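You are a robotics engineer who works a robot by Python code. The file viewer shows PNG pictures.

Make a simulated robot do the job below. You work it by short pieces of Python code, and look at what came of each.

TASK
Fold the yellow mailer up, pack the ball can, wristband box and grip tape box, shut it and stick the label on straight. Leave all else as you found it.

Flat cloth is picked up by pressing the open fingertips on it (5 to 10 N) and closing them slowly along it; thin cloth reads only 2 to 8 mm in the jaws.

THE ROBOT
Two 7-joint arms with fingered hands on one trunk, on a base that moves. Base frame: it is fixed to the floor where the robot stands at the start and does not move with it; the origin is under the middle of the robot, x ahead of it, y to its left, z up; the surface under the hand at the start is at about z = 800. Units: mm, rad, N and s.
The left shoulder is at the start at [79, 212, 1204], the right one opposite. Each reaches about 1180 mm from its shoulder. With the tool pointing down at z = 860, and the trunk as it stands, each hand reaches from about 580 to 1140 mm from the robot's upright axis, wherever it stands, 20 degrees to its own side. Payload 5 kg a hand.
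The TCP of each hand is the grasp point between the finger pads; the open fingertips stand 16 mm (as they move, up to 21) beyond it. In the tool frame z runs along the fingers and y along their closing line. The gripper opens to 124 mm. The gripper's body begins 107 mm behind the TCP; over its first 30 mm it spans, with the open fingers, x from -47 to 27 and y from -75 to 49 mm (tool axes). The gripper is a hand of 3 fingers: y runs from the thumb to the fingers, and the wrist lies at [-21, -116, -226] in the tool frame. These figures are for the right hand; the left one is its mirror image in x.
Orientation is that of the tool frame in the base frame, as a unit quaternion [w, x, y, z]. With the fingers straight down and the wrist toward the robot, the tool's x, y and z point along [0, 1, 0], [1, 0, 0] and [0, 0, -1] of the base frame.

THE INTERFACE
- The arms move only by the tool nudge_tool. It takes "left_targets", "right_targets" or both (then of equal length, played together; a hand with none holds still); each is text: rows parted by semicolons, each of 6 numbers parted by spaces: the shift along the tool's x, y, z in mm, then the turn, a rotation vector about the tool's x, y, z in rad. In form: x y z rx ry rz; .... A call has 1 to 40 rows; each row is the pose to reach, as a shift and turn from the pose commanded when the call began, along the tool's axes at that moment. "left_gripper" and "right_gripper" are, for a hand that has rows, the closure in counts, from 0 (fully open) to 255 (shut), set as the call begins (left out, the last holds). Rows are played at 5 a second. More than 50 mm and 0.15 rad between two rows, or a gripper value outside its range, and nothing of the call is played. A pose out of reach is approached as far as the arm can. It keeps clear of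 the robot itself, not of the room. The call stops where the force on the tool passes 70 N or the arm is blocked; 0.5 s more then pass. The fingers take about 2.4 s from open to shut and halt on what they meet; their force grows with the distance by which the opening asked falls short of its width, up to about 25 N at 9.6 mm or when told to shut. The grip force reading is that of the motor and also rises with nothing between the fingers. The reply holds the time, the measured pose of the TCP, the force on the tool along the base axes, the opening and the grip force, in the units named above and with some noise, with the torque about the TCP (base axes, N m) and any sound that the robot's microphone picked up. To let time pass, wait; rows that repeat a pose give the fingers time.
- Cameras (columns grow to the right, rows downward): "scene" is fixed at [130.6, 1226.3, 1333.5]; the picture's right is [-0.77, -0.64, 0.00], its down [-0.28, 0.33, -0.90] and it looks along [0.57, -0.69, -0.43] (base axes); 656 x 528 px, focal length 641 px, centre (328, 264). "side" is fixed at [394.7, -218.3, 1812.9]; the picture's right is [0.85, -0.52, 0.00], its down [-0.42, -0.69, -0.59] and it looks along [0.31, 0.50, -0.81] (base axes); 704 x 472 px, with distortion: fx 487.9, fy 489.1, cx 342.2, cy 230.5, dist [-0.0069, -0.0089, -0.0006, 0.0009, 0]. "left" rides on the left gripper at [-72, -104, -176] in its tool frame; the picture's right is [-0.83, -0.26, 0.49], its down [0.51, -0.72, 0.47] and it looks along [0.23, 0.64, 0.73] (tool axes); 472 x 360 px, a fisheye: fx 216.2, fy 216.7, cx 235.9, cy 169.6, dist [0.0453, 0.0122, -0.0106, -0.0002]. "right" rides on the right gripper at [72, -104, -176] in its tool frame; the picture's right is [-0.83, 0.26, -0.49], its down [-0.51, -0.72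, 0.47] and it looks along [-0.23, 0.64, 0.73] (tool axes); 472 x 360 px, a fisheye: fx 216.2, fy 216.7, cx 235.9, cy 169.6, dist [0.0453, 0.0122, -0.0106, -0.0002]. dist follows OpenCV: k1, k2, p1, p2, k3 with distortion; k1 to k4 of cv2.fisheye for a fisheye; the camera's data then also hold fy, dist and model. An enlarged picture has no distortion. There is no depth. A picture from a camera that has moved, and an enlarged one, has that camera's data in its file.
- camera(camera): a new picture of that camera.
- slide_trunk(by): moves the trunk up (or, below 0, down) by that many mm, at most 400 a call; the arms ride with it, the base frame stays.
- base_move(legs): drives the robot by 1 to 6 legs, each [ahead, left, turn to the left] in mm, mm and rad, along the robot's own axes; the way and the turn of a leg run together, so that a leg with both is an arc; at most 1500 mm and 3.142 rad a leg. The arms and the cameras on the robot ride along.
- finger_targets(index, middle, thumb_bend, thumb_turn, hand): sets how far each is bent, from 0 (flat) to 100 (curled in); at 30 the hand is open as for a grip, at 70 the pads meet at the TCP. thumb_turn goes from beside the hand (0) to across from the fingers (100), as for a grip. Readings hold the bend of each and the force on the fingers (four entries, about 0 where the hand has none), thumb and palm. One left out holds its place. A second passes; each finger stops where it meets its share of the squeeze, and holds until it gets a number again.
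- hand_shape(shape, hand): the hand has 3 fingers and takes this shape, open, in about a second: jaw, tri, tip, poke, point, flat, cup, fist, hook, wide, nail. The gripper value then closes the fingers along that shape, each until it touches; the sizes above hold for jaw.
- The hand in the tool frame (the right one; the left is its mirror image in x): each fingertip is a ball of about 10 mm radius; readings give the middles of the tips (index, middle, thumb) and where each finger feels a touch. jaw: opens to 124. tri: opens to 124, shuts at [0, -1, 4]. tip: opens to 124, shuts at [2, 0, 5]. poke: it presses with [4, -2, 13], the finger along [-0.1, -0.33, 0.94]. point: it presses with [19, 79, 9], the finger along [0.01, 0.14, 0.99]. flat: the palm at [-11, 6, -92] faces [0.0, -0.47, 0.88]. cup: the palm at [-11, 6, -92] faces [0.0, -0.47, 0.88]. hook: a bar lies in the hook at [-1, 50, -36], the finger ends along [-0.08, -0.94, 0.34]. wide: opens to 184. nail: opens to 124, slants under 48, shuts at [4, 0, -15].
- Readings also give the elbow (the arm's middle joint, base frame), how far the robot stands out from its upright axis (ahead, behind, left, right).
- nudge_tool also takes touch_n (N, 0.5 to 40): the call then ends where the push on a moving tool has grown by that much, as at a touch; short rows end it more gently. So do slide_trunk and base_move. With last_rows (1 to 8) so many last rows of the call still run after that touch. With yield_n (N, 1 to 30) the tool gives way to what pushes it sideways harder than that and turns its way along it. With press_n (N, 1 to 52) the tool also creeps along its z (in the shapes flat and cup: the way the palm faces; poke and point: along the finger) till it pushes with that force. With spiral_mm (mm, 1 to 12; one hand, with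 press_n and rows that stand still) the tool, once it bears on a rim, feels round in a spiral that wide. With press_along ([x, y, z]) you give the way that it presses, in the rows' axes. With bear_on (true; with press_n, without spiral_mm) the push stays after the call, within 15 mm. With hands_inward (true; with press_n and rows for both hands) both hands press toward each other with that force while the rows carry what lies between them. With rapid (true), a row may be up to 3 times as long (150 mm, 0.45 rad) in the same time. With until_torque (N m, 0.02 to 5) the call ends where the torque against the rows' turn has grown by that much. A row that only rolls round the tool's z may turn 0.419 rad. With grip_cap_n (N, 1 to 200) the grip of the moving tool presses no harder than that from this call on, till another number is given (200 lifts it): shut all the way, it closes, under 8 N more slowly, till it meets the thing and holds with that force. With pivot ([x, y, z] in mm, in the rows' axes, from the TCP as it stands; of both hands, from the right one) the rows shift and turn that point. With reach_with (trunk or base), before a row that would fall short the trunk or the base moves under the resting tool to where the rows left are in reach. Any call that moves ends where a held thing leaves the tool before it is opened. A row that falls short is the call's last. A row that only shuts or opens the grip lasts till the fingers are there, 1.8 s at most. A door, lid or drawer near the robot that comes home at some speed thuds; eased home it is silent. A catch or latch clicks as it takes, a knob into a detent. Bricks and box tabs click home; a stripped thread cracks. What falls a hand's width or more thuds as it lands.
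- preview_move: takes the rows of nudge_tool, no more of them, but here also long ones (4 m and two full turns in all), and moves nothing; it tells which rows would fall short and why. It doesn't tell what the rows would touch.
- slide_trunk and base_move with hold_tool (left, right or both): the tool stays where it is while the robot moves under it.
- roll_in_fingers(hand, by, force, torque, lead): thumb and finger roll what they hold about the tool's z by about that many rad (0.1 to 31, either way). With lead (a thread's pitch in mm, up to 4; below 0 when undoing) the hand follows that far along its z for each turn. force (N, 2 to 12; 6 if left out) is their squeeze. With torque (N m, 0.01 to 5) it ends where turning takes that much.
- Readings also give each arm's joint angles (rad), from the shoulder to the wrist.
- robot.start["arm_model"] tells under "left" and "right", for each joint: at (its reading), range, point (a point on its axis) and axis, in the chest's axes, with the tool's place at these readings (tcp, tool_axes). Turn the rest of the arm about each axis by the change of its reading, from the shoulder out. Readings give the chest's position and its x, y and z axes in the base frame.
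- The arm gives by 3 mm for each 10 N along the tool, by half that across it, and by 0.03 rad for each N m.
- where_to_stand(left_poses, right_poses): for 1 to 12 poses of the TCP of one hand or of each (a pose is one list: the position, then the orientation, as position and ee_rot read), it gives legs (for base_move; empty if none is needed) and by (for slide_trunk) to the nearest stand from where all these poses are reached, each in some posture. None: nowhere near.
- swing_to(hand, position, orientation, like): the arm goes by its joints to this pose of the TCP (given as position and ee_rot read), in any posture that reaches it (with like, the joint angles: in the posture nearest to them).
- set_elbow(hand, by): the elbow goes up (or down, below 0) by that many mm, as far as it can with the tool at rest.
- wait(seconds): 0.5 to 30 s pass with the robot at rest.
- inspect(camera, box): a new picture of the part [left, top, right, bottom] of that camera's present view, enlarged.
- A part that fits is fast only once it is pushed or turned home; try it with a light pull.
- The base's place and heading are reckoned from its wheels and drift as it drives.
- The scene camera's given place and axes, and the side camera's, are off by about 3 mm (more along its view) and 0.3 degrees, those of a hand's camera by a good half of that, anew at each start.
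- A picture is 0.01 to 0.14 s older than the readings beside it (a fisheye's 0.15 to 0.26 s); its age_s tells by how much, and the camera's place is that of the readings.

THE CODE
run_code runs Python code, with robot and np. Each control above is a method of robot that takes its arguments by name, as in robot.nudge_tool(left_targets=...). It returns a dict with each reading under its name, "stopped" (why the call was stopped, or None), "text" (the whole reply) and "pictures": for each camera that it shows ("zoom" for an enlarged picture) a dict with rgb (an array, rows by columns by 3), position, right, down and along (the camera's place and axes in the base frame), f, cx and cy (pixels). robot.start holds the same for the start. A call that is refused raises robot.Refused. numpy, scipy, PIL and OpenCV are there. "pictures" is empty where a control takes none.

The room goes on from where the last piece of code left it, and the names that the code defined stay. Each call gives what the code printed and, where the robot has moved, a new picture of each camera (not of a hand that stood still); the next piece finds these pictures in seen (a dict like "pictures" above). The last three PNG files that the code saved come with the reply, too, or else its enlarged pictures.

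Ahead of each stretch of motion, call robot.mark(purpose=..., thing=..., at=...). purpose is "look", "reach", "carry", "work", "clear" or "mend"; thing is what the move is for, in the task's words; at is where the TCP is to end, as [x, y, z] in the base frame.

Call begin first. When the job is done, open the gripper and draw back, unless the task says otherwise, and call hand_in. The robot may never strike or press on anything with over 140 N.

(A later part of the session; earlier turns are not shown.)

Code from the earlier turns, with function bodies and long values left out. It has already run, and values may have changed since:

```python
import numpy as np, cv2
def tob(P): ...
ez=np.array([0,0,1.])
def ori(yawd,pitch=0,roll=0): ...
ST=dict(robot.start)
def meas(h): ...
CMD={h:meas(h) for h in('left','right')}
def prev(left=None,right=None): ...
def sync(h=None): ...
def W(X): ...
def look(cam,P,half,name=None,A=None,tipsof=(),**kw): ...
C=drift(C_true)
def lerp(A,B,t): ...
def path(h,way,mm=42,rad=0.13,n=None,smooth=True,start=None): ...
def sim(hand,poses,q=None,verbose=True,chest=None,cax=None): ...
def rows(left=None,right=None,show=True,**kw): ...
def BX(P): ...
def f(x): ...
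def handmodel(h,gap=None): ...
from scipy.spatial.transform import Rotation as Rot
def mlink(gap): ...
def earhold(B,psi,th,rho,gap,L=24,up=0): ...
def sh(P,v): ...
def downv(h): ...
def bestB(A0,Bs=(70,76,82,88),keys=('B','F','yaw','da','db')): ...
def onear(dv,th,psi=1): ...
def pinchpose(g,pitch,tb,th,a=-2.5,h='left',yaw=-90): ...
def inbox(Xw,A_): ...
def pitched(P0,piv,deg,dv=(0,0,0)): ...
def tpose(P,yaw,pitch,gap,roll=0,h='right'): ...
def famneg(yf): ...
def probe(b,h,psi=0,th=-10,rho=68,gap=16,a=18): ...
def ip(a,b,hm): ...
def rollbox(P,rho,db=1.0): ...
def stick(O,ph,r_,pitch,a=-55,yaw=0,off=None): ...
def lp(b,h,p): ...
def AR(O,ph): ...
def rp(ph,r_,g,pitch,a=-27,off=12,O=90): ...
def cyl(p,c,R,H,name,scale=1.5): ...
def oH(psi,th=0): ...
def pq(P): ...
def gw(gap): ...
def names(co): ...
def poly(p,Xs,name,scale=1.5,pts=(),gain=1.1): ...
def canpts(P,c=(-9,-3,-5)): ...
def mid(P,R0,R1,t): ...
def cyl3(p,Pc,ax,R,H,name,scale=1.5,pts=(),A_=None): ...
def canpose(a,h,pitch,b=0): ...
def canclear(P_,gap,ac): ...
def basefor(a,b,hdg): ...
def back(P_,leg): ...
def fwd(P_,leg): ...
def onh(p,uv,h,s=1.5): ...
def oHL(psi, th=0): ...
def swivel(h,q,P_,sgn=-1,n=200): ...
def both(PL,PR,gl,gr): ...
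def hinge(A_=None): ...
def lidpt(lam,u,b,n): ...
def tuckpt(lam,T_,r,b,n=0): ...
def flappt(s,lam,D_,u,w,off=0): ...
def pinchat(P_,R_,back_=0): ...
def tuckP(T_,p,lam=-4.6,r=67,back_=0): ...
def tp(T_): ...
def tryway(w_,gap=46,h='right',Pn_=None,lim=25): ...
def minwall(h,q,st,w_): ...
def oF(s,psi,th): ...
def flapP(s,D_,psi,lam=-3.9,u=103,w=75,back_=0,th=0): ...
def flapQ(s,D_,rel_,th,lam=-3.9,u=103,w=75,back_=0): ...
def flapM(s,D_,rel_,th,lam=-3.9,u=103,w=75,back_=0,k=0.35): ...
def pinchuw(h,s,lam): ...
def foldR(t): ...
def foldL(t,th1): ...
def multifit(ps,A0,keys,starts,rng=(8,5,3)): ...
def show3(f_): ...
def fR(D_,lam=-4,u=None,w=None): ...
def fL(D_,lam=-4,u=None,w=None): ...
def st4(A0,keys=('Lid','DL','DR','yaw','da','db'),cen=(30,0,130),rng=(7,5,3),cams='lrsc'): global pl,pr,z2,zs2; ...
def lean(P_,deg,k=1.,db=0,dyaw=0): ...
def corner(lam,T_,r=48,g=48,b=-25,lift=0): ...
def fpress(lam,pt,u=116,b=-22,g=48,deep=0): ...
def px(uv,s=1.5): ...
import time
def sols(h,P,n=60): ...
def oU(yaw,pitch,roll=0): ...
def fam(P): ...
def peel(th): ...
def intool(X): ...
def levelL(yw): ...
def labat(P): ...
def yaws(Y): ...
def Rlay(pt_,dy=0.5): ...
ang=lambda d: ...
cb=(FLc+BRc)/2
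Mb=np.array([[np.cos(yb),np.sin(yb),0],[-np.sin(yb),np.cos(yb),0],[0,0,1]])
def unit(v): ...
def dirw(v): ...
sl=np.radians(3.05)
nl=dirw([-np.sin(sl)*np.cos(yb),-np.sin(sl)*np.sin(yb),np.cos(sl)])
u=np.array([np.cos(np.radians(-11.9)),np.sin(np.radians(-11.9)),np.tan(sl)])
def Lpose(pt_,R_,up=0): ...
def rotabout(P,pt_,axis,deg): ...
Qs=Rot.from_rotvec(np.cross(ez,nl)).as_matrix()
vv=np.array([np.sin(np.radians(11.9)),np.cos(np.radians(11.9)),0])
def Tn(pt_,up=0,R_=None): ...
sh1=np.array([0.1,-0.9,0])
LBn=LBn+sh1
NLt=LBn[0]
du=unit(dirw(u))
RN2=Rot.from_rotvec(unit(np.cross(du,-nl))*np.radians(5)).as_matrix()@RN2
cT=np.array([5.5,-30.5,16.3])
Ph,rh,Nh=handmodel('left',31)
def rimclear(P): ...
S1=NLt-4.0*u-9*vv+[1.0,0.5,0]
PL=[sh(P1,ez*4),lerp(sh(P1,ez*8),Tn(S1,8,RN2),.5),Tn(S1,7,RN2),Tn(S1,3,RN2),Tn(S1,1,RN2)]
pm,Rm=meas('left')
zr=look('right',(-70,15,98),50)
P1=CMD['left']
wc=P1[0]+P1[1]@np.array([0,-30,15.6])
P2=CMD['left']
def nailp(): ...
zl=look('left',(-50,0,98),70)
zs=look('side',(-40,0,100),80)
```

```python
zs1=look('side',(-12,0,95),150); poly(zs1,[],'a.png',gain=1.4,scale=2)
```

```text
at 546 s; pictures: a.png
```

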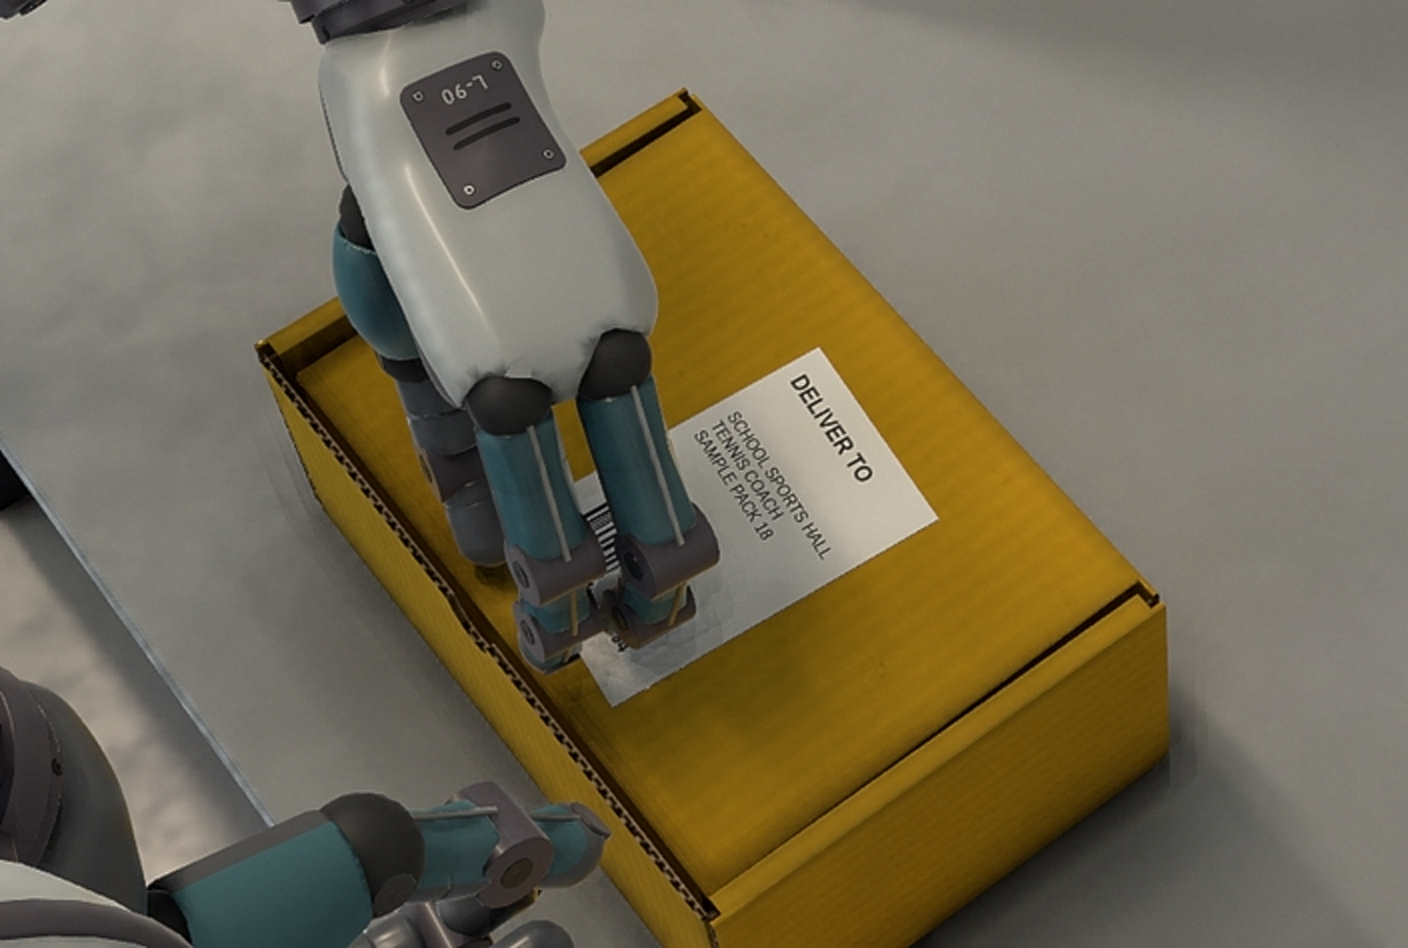

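```python
def boxlab(p,bx,lb,s=2):
    Bc={k:onh(p,uv,100,s) for k,uv in bx.items()}
    nom={'FL':(-82.5,129),'FR':(-82.5,-129),'BR':(82.5,-129),'BL':(82.5,129)}
    A_=np.array([nom[k] for k in Bc]); B_=np.array([Bc[k][:2] for k in Bc]); a0=A_-A_.mean(0); b0=B_-B_.mean(0)
    th=np.arctan2((a0[:,0]*b0[:,1]-a0[:,1]*b0[:,0]).sum(),(a0*b0).sum()); M=np.array([[np.cos(th),-np.sin(th)],[np.sin(th),np.cos(th)]]); c_=B_.mean(0)-M@A_.mean(0)
    print('box centre',c_.round(1),'yaw',np.degrees(th).round(2),'res',np.abs(a0@M.T-b0).max().round(1))
    L={}
    for k,uv in lb.items():
        h=97
        for _ in range(3):
            X_=onh(p,uv,h,s); h=100.3+((M.T@(X_[:2]-c_))[0]-50)*np.tan(sl)
        L[k]=X_; print(k,X_.round(1),'in box',(M.T@(X_[:2]-c_)).round(1))
    for k1,k2,o in(('FR','NR',0),('FL','NL',0),('FL','FR',90),('NL','NR',90)):
        if k1 in L and k2 in L: print(k1,k2,'skew',(ang(L[k1]-L[k2])-o-np.degrees(th)).round(2),np.linalg.norm(L[k1]-L[k2]).round(1))
    return c_,th,L
cb2,yb2,L2=boxlab(zs1,{'FL':(256,344),'FR':(713,923),'BR':(1166,605),'BL':(685,88)},{'FL':(820,347),'FR':(939,519),'NR':(613,707)})
```

```text
box centre [-13.8   1.7] yaw -5.5 res 1.0
FL [ 43.5   9.9 100.6] in box [56.3 13.6]
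FR [ 27.7 -64.4 100.2] in box [ 47.6 -61.9]
NR [-83.6 -41.4  94.2] in box [-65.3 -49.6]
FR NR skew -6.19 113.8
FL FR skew -6.53 76.0
at 546 s; pictures: none, as the robot has not moved
```

```python
def inbox(a_,b_,h_): return np.r_[cb2+np.array([[np.cos(yb2),-np.sin(yb2)],[np.sin(yb2),np.cos(yb2)]])@[a_,b_],h_]
yb2d=np.degrees(yb2)
RB=(W(inbox(-101,12,72)),oU(yb2d,82)); RB0=(W(inbox(-135,0,85)),oU(yb2d,80))
RN3=Qs@ori(-101.9,12,0); cT=np.array([-5.5,-30,15.8])
S2=L2['FL']+5.5*u-8*vv+[1.5,0,0]
P1=CMD['left']; pm,Rm=meas('left'); print('cmd-meas',(P1[0]-pm).round(1))
wl=[sh(P1,ez*9-du*4),sh(P1,ez*20),Tn(S2,20,RN3),Tn(S2,3,RN3)]
wr=[(W(inbox(-150,-50,130)),oU(-8,72)),RB0,RB]
n=12
PL=[sh(P1,ez*3-du*2.5),wl[0]]+path('left',wl[1:],start=wl[0],n=n-2); PR=path('right',wr,n=n)
q,w=sim('right',PR); sim('left',PL); t_=prev(left=PL,right=PR)['text']; print(t_[:30],both(PL,PR,31,0))
Ph,rh,Nh=handmodel('right',8); o=[]
for P in PR:
    Pm=BX(P[0]+Ph@P[1].T); Pb=np.c_[(Pm[:,:2]-cb2)@np.array([[np.cos(yb2),-np.sin(yb2)],[np.sin(yb2),np.cos(yb2)]]),Pm[:,2]]
    o.append((int((np.linalg.norm(np.maximum(np.abs(Pb-[0,0,50])-[82.5,130,51],0),axis=1)-rh).min()),int((Pm[:,2]-rh).min())))
print(o)
if t_.startswith('every') and w['wall']>60 and min(x[0] for x in o)>=1:
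    robot.mark(purpose='mend',thing='label',at=PL[-1][0].round().tolist())
    r=rows(left=PL,right=PR,right_gripper=gw(1))
    pm,Rm=meas('left'); print('nail',tob(pm+Rm@cT).round(1),S2.round(1))
    LBn=np.array([L2['FL']+L2['NR']-L2['FR'],L2['NR'],L2['FR'],L2['FL']])
    zc=look('scene',(-20,0,90),110); poly(zc,[LBn],'b.png',gain=1.3)
    zl=look('left',(0,0,98),90); poly(zl,[LBn],'c.png',gain=1.3)
    zs=look('side',(-30,0,100),100); poly(zs,[LBn],'a.png',gain=1.3)
```

```text
cmd-meas [-2.4  0.7 -0.6]
right q [ 1.24  0.67 -1.76  2.14  0.1  -1.53 -1.35] err 0.2 elbow [-330. -366.  322.] wrist [-317.   64.  218.] {'tab': 172, 'wall': 88, 'board': 476}
left q [ 1.32  0.23 -1.15  1.12  1.75 -1.16 -1.21] err 0.3 elbow [-253.  407.  331.] wrist [ 91. 128. 324.] {'tab': 218, 'wall': 428, 'board': 181}
every row is in reach
left fin [61, 54, 59, 68, 81, 95, 110, 124, 138, 148, 153, 144]
[(60, 124), (57, 115), (56, 105), (55, 95), (55, 85), (53, 74), (50, 62), (43, 50), (37, 38), (29, 28), (16, 20), (2, 14)]
t 548.8 stopped: None ["left joints allow a turn about the tool's z of: [1.745, -4.014]", "right joints allow a turn about the tool's z of: [4.887, -1.222]", 'stops so far: 1']
  l tcp [ 49.2 -23.9 123.7] F [ 0.4  0.  -0.2] gap 30.6 ff [0.0, 0.1, 0.0, 0.0, 0.0, 0.0] elb [-255.  407.  331.] 
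     tips [[35.0, -46.5, 122.7], [60.0, -52.6, 123.4], [55.2, 0.2, 114.8]]
  r tcp [-112.4   22.9   73.6] F [0.5 0.6 0.3] gap 0.0 ff [0.1, 0.0, 0.1, 0.0, 0.0, 0.0] elb [-330. -368.  321.] 
     tips [[-108.8, 15.2, 67.1], [-108.5, 38.4, 70.3], [-108.3, 23.4, 80.5]]
nail [ 50.1   2.7 101.9] [ 48.7   0.9 100.9]
at 549 s; pictures: scene, right, left, side, b.png, c.png, a.png
```

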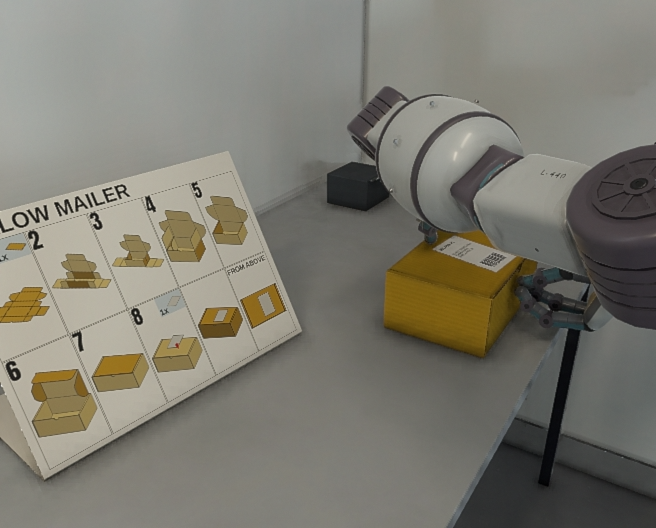

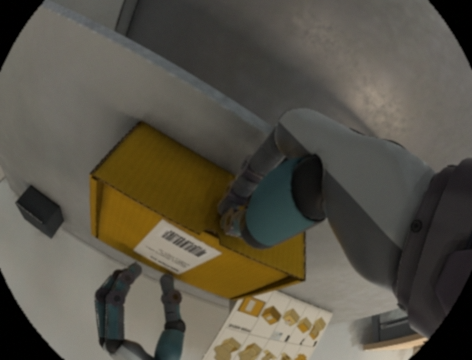

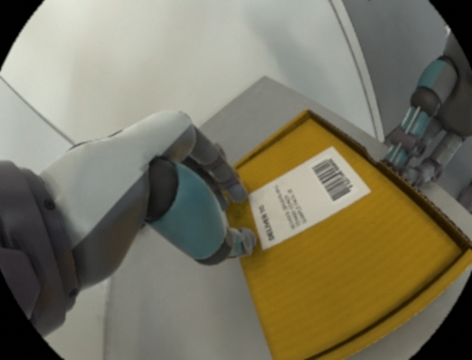

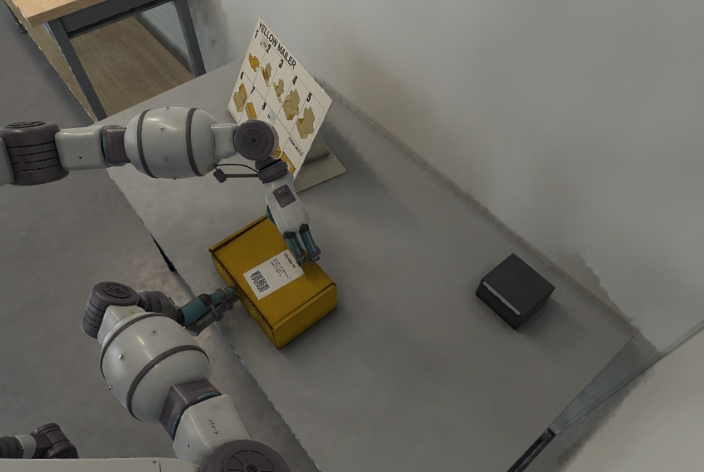

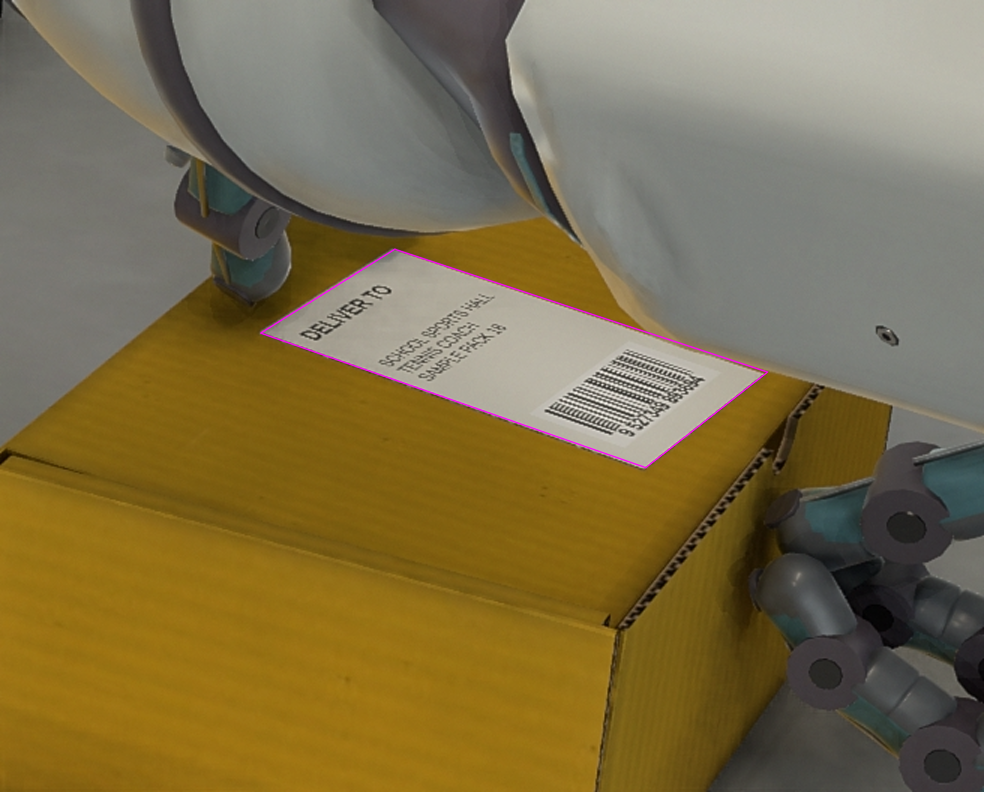

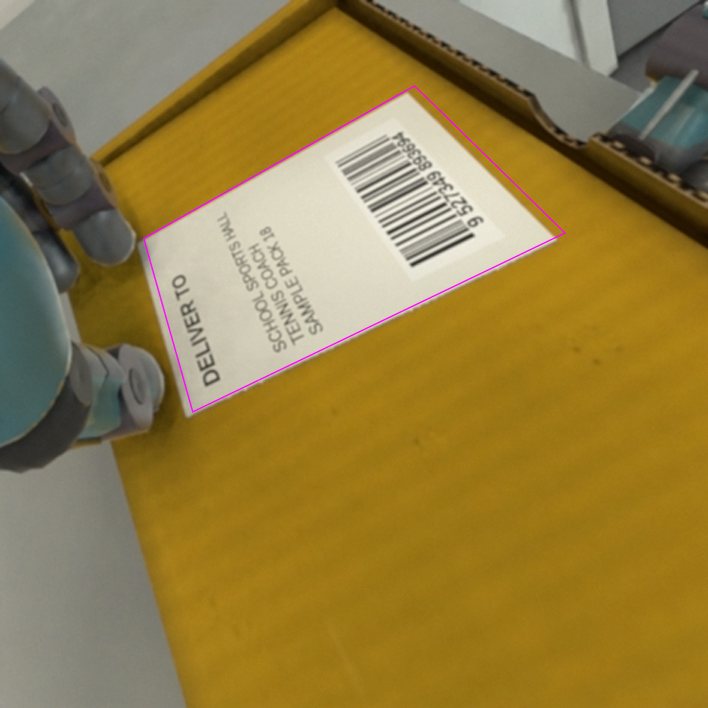

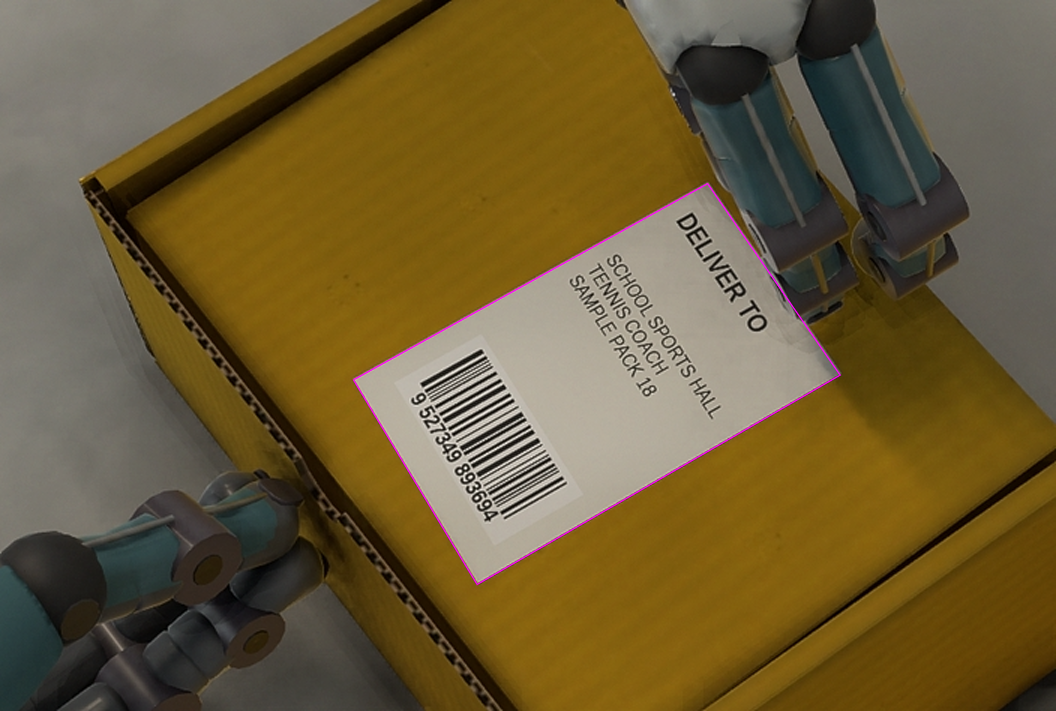

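```python
sync('left'); P1=CMD['left']
def st_(tag):
    Fl=np.array(ST['left_force']); Fr=np.array(ST['right_force'])
    print(tag,'L along',(Fl@du).round(1),'up',(Fl@nl).round(1),'R along',(Fr@du).round(1),'ff',ST['left_finger forces'][4],ST['right_finger forces'],'nail',nailp(),ST['left_touch'][2] if ST['left_touch'] else None, 'rtcp',tob(meas('right')[0]).round(1))
robot.mark(purpose='mend',thing='label',at=(P1[0]-du*14-nl*5).round().tolist())
r=rows(left=[sh(P1,-nl*2.5-du*1),sh(P1,-nl*4.5-du*2.5),sh(P1,-nl*5-du*4),sh(P1,-nl*5-du*5.5)],show=False); st_(5.5)
for s_ in ((7,8.5,10),(11.5,13,13),(14.5,16,16)):
    r=rows(left=[sh(P1,-nl*5.5-du*x) for x in s_],show=False); st_(s_[-1])
time.sleep(0.3)
zc=look('scene',(0,-10,100),70); poly(zc,[LBn],'b.png',gain=1.3)
zl=look('left',(0,0,98),90); poly(zl,[LBn],'c.png',gain=1.3)
zs=look('side',(-30,0,100),100); poly(zs,[LBn],'a.png',gain=1.3)
```

```text
5.5 L along 1.8 up 4.7 R along -0.4 ff 4.8 [0.0, 0.1, 0.0, 0.0, 0.1, 0.0] nail [47.5  0.1 98.4] [-2.6, -28.9, 16.8] rtcp [-112.7   22.4   73.1]
10 L along 3.8 up 7.5 R along 1.1 ff 11.4 [0.0, 0.1, 0.1, 0.0, 0.0, 0.0] nail [42.8  1.5 99.1] [-4.0, -30.1, 16.9] rtcp [-112.7   22.5   73.4]
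13 L along 5.5 up 5.4 R along -1.9 ff 10.2 [0.0, 0.0, 0.1, 0.0, 0.0, 0.1] nail [ 39.6   1.6 100.6] [-3.6, -29.9, 15.5] rtcp [-112.6   21.8   73.6]
16 L along 7.6 up 12.9 R along -1.8 ff 19.7 [0.1, 0.1, 0.0, 0.0, 0.1, 0.0] nail [38.4  4.  99. ] [-3.2, -28.1, 15.4] rtcp [-113.    21.8   73.3]
at 553 s; pictures: scene, left, side, b.png, c.png, a.png
```

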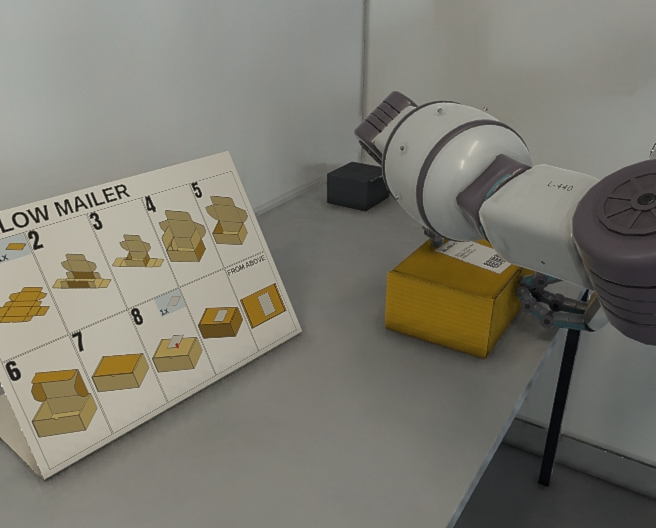

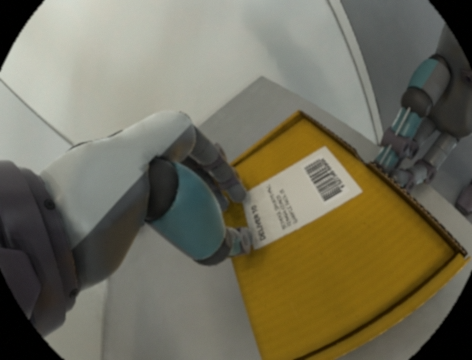

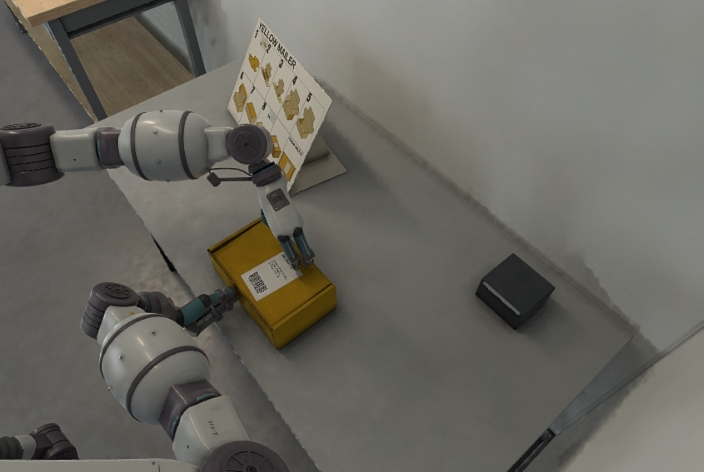

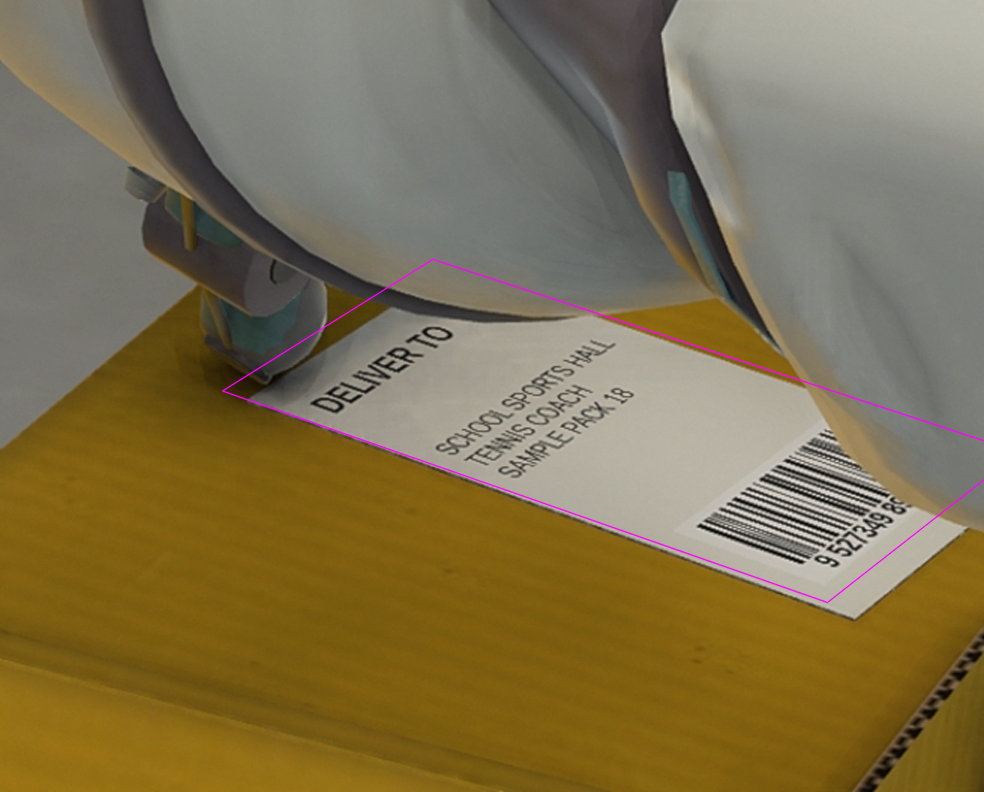

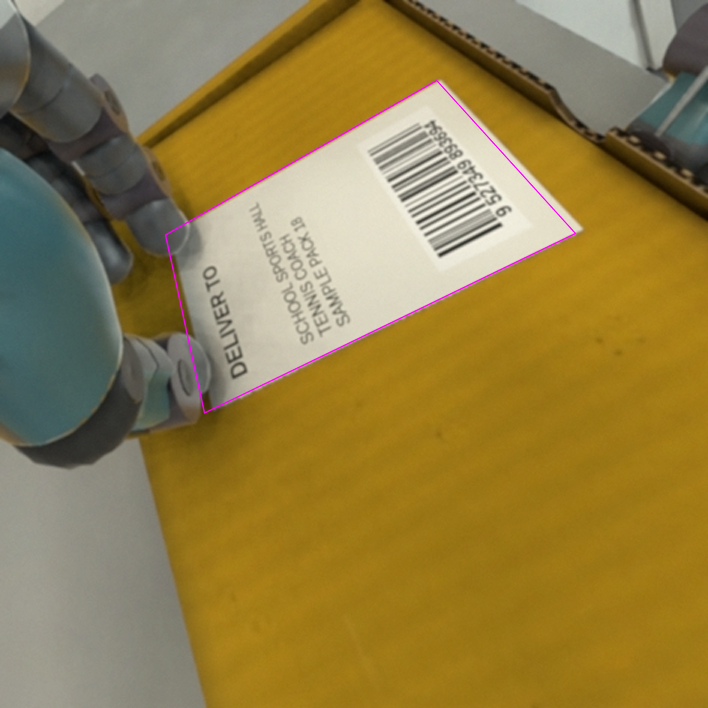

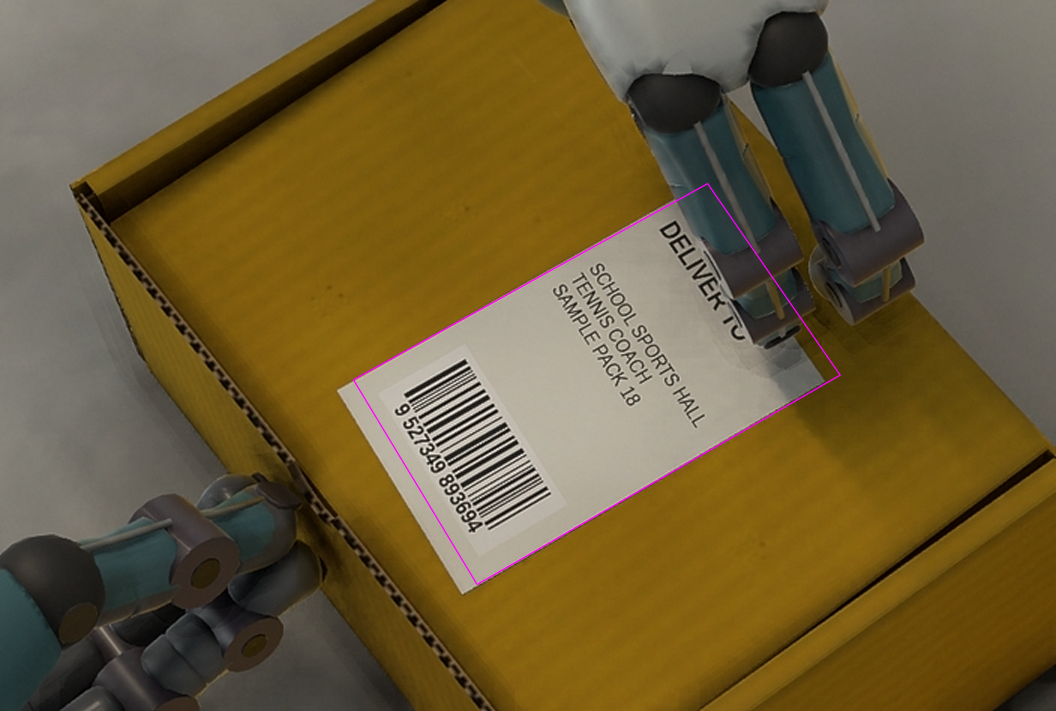

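```python
for s_ in ((17.5,19,19),(20.5,22,22)):
    r=rows(left=[sh(P1,-nl*4.8-du*x) for x in s_],show=False); st_(s_[-1])
    if np.linalg.norm(ST['left_force'])>28: break
time.sleep(0.3)
zc=look('scene',(0,-10,100),70); poly(zc,[LBn],'b.png',gain=1.3)
zl=look('left',(0,0,98),90); poly(zl,[LBn],'c.png',gain=1.3)
zs=look('side',(-30,0,100),100); poly(zs,[LBn],'a.png',gain=1.3)
```

```text
19 L along 10.2 up 12.5 R along -4.4 ff 22.2 [0.0, 0.0, 0.0, 0.0, 0.0, 0.0] nail [38.6  8.2 99.1] [-2.6, -31.9, 16.6] rtcp [-114.3   22.8   74.1]
22 L along 14.1 up 11.6 R along -6.1 ff 25.1 [0.1, 0.1, 0.0, 0.1, 0.1, 0.1] nail [37.5  8.5 99.7] [-2.2, -32.4, 15.6] rtcp [-113.7   22.8   74.3]
at 555 s; pictures: scene, left, side, b.png, c.png, a.png
```

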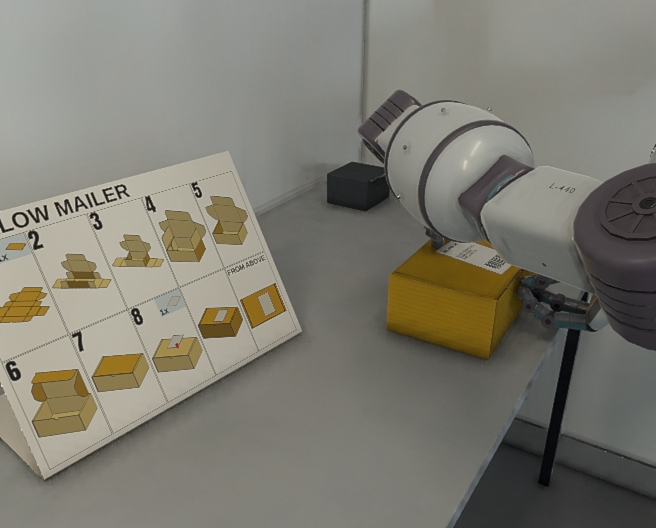

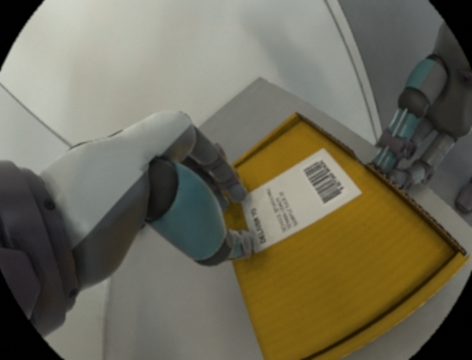

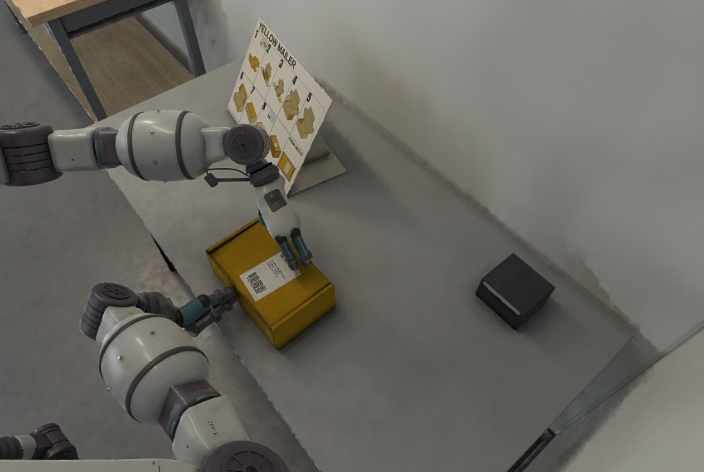

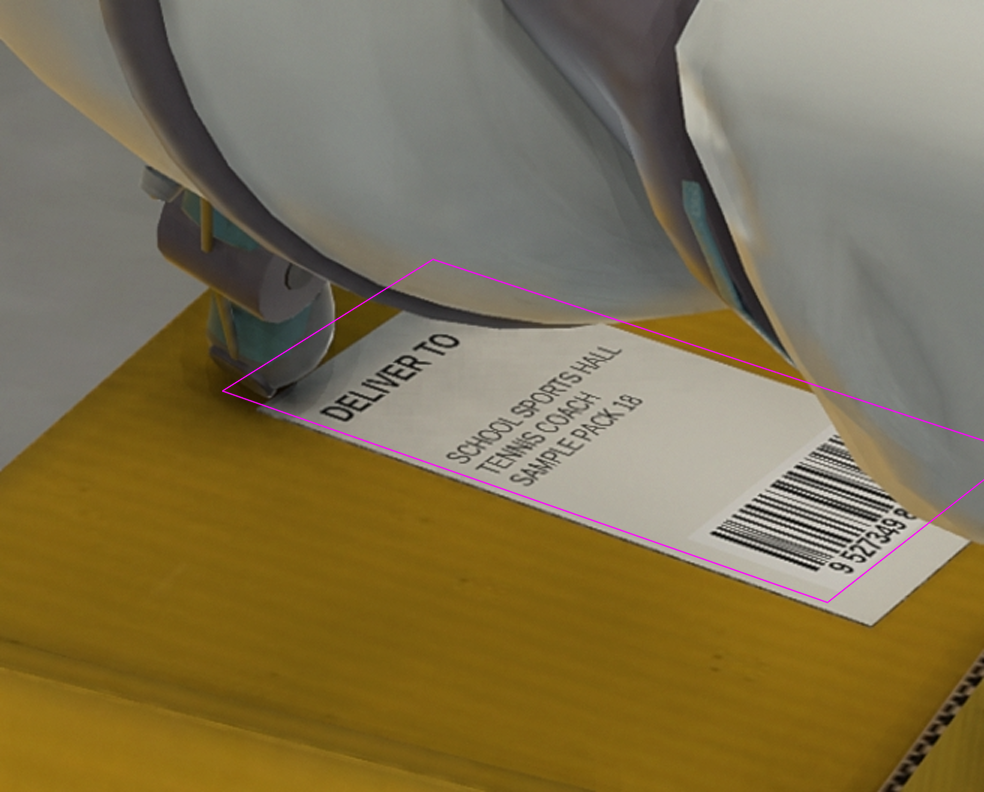

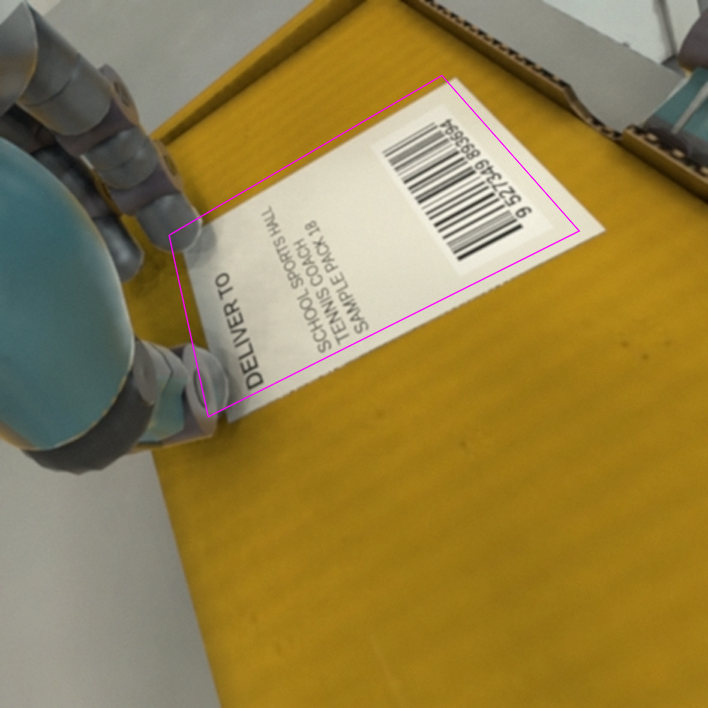

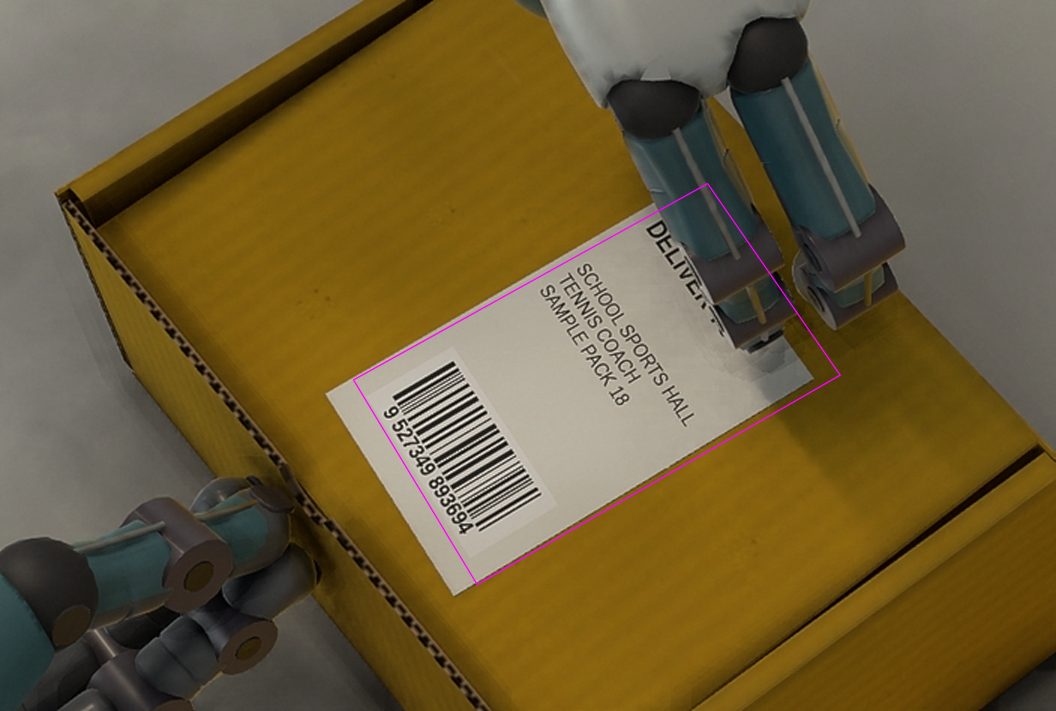

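```python
pm,Rm=meas('left'); print('x axis',tob(C+Rm[:,0]).round(3),'cmd x',tob(C+CMD['left'][1][:,0]).round(3),'cmd-meas',(tob(CMD['left'][0])-tob(pm)).round(1),ST['left_fingertips'][2])
P3=CMD['left']; wc=P3[0]+P3[1]@np.array([-4,-31,16])
P4=sh(rotabout(P3,wc,np.cross(du,-nl),9),-dirw(vv)*1.5+nl*0.8)
print(tob(C+P4[1][:,0]).round(3))
r=rows(left=[lerp(P3,P4,t) for t in(.25,.5,.75,1,1)],show=False); st_('tilt')
for k,(up_,fw) in enumerate(((2,0.3),(4,0.8),(5.5,1.2),(7,1.6),(8.5,2))):
    r=rows(left=[sh(P4,nl*up_-du*fw)]*2,show=False); st_(up_)
    if np.array(ST['left_force'])@du<3: break
time.sleep(0.3)
zc=look('scene',(10,-10,100),60); poly(zc,[],'b.png',gain=1.3)
zl=look('left',(0,0,98),90); poly(zl,[],'c.png',gain=1.3)
zs=look('side',(-30,0,100),100); poly(zs,[LBn],'a.png',gain=1.3)
```

```text
x axis [ 0.977 -0.204  0.064] cmd x [ 0.978 -0.202  0.049] cmd-meas [-4.5  0.2 -3.9] [1.8, -28.6, 4.0]
[ 0.974 -0.2   -0.108]
tilt L along 1.4 up 7.6 R along -4.0 ff 7.4 [0.0, 0.0, 0.1, 0.0, 0.0, 0.1] nail [26.2  6.1 97.8] [-7.6, -27.7, 16.4] rtcp [-114.4   22.6   73.8]
2 L along -4.1 up 9.9 R along 0.1 ff 9.3 [0.0, 0.1, 0.0, 0.1, 0.0, 0.0] nail [37.7  4.  99.5] [6.3, -27.4, 16.0] rtcp [-113.6   23.1   75.2]
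at 558 s; pictures: scene, left, side, b.png, c.png, a.png
```

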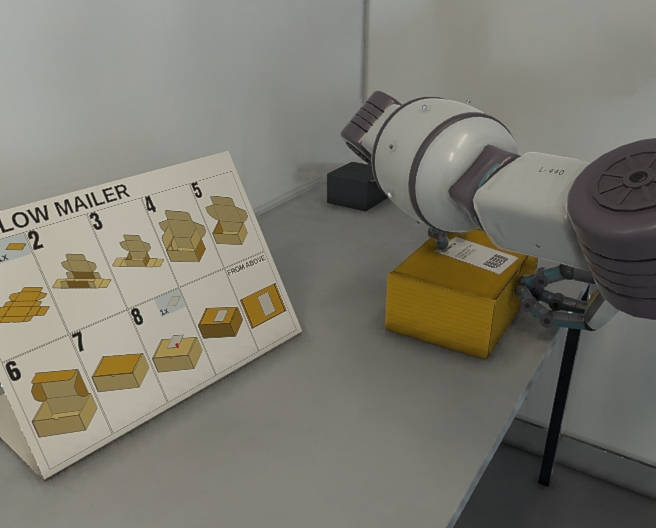

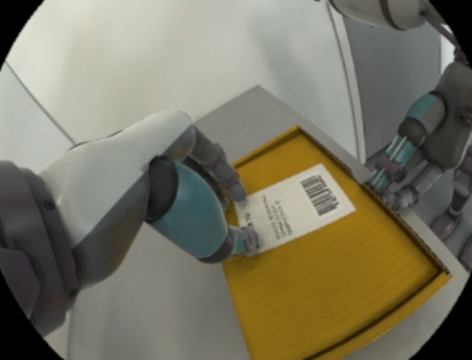

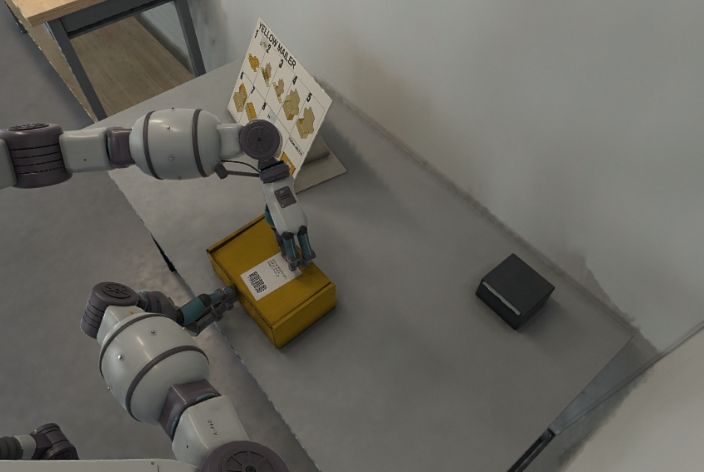

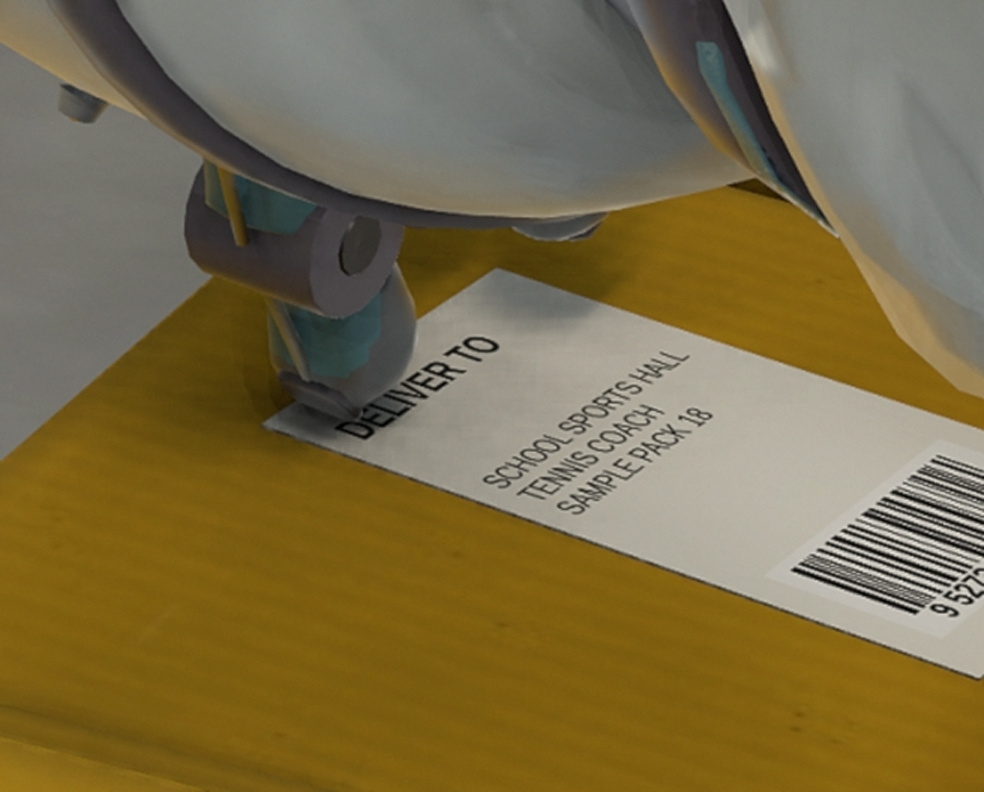

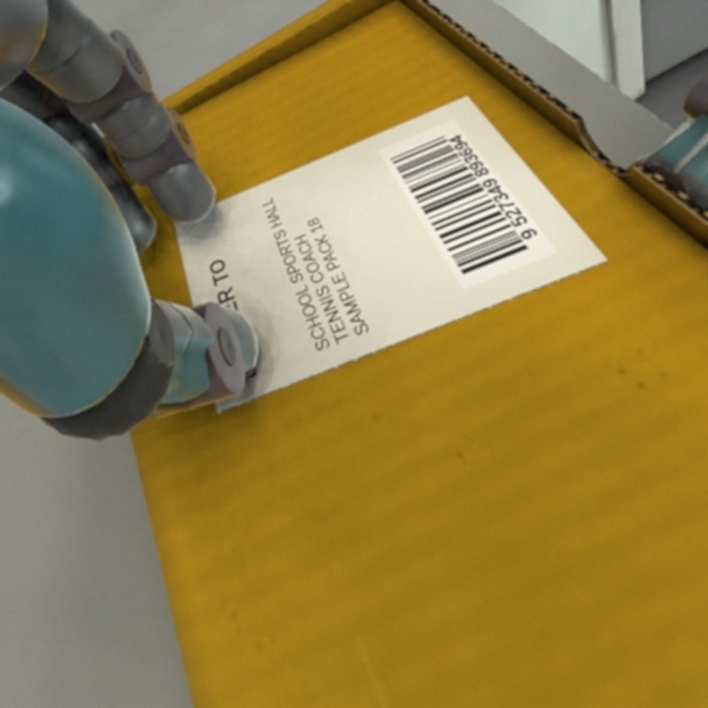

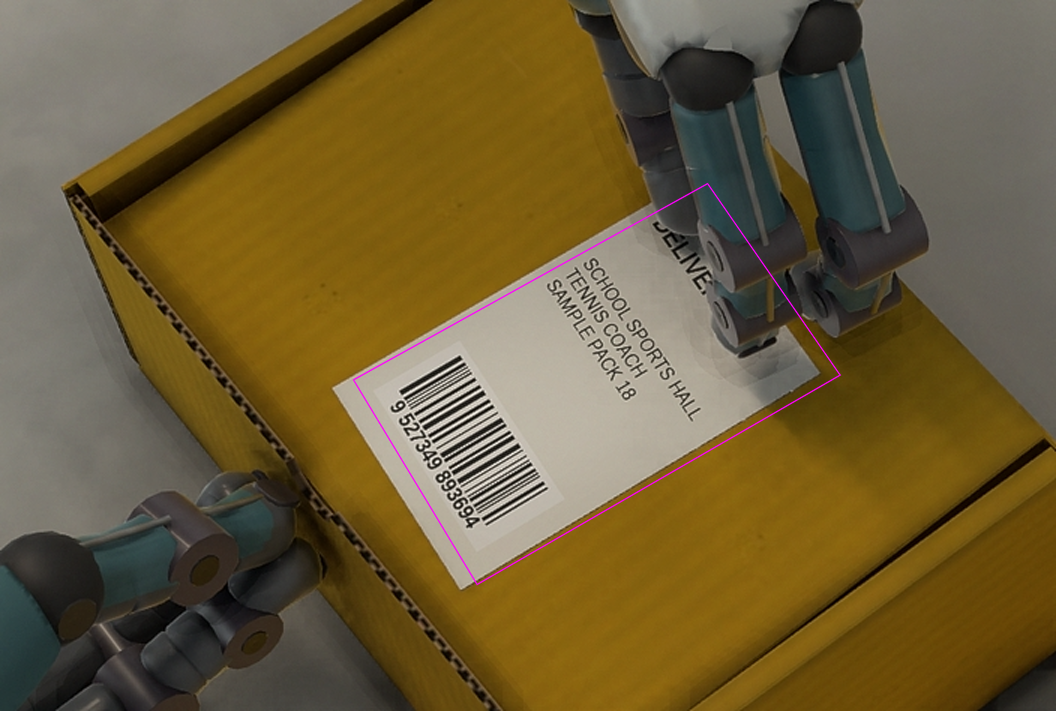

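```python
zs1=look('side',(-18,0,95),150); poly(zs1,[],'a.png',gain=1.4,scale=2)
```

```text
at 558 s; pictures: a.png
```

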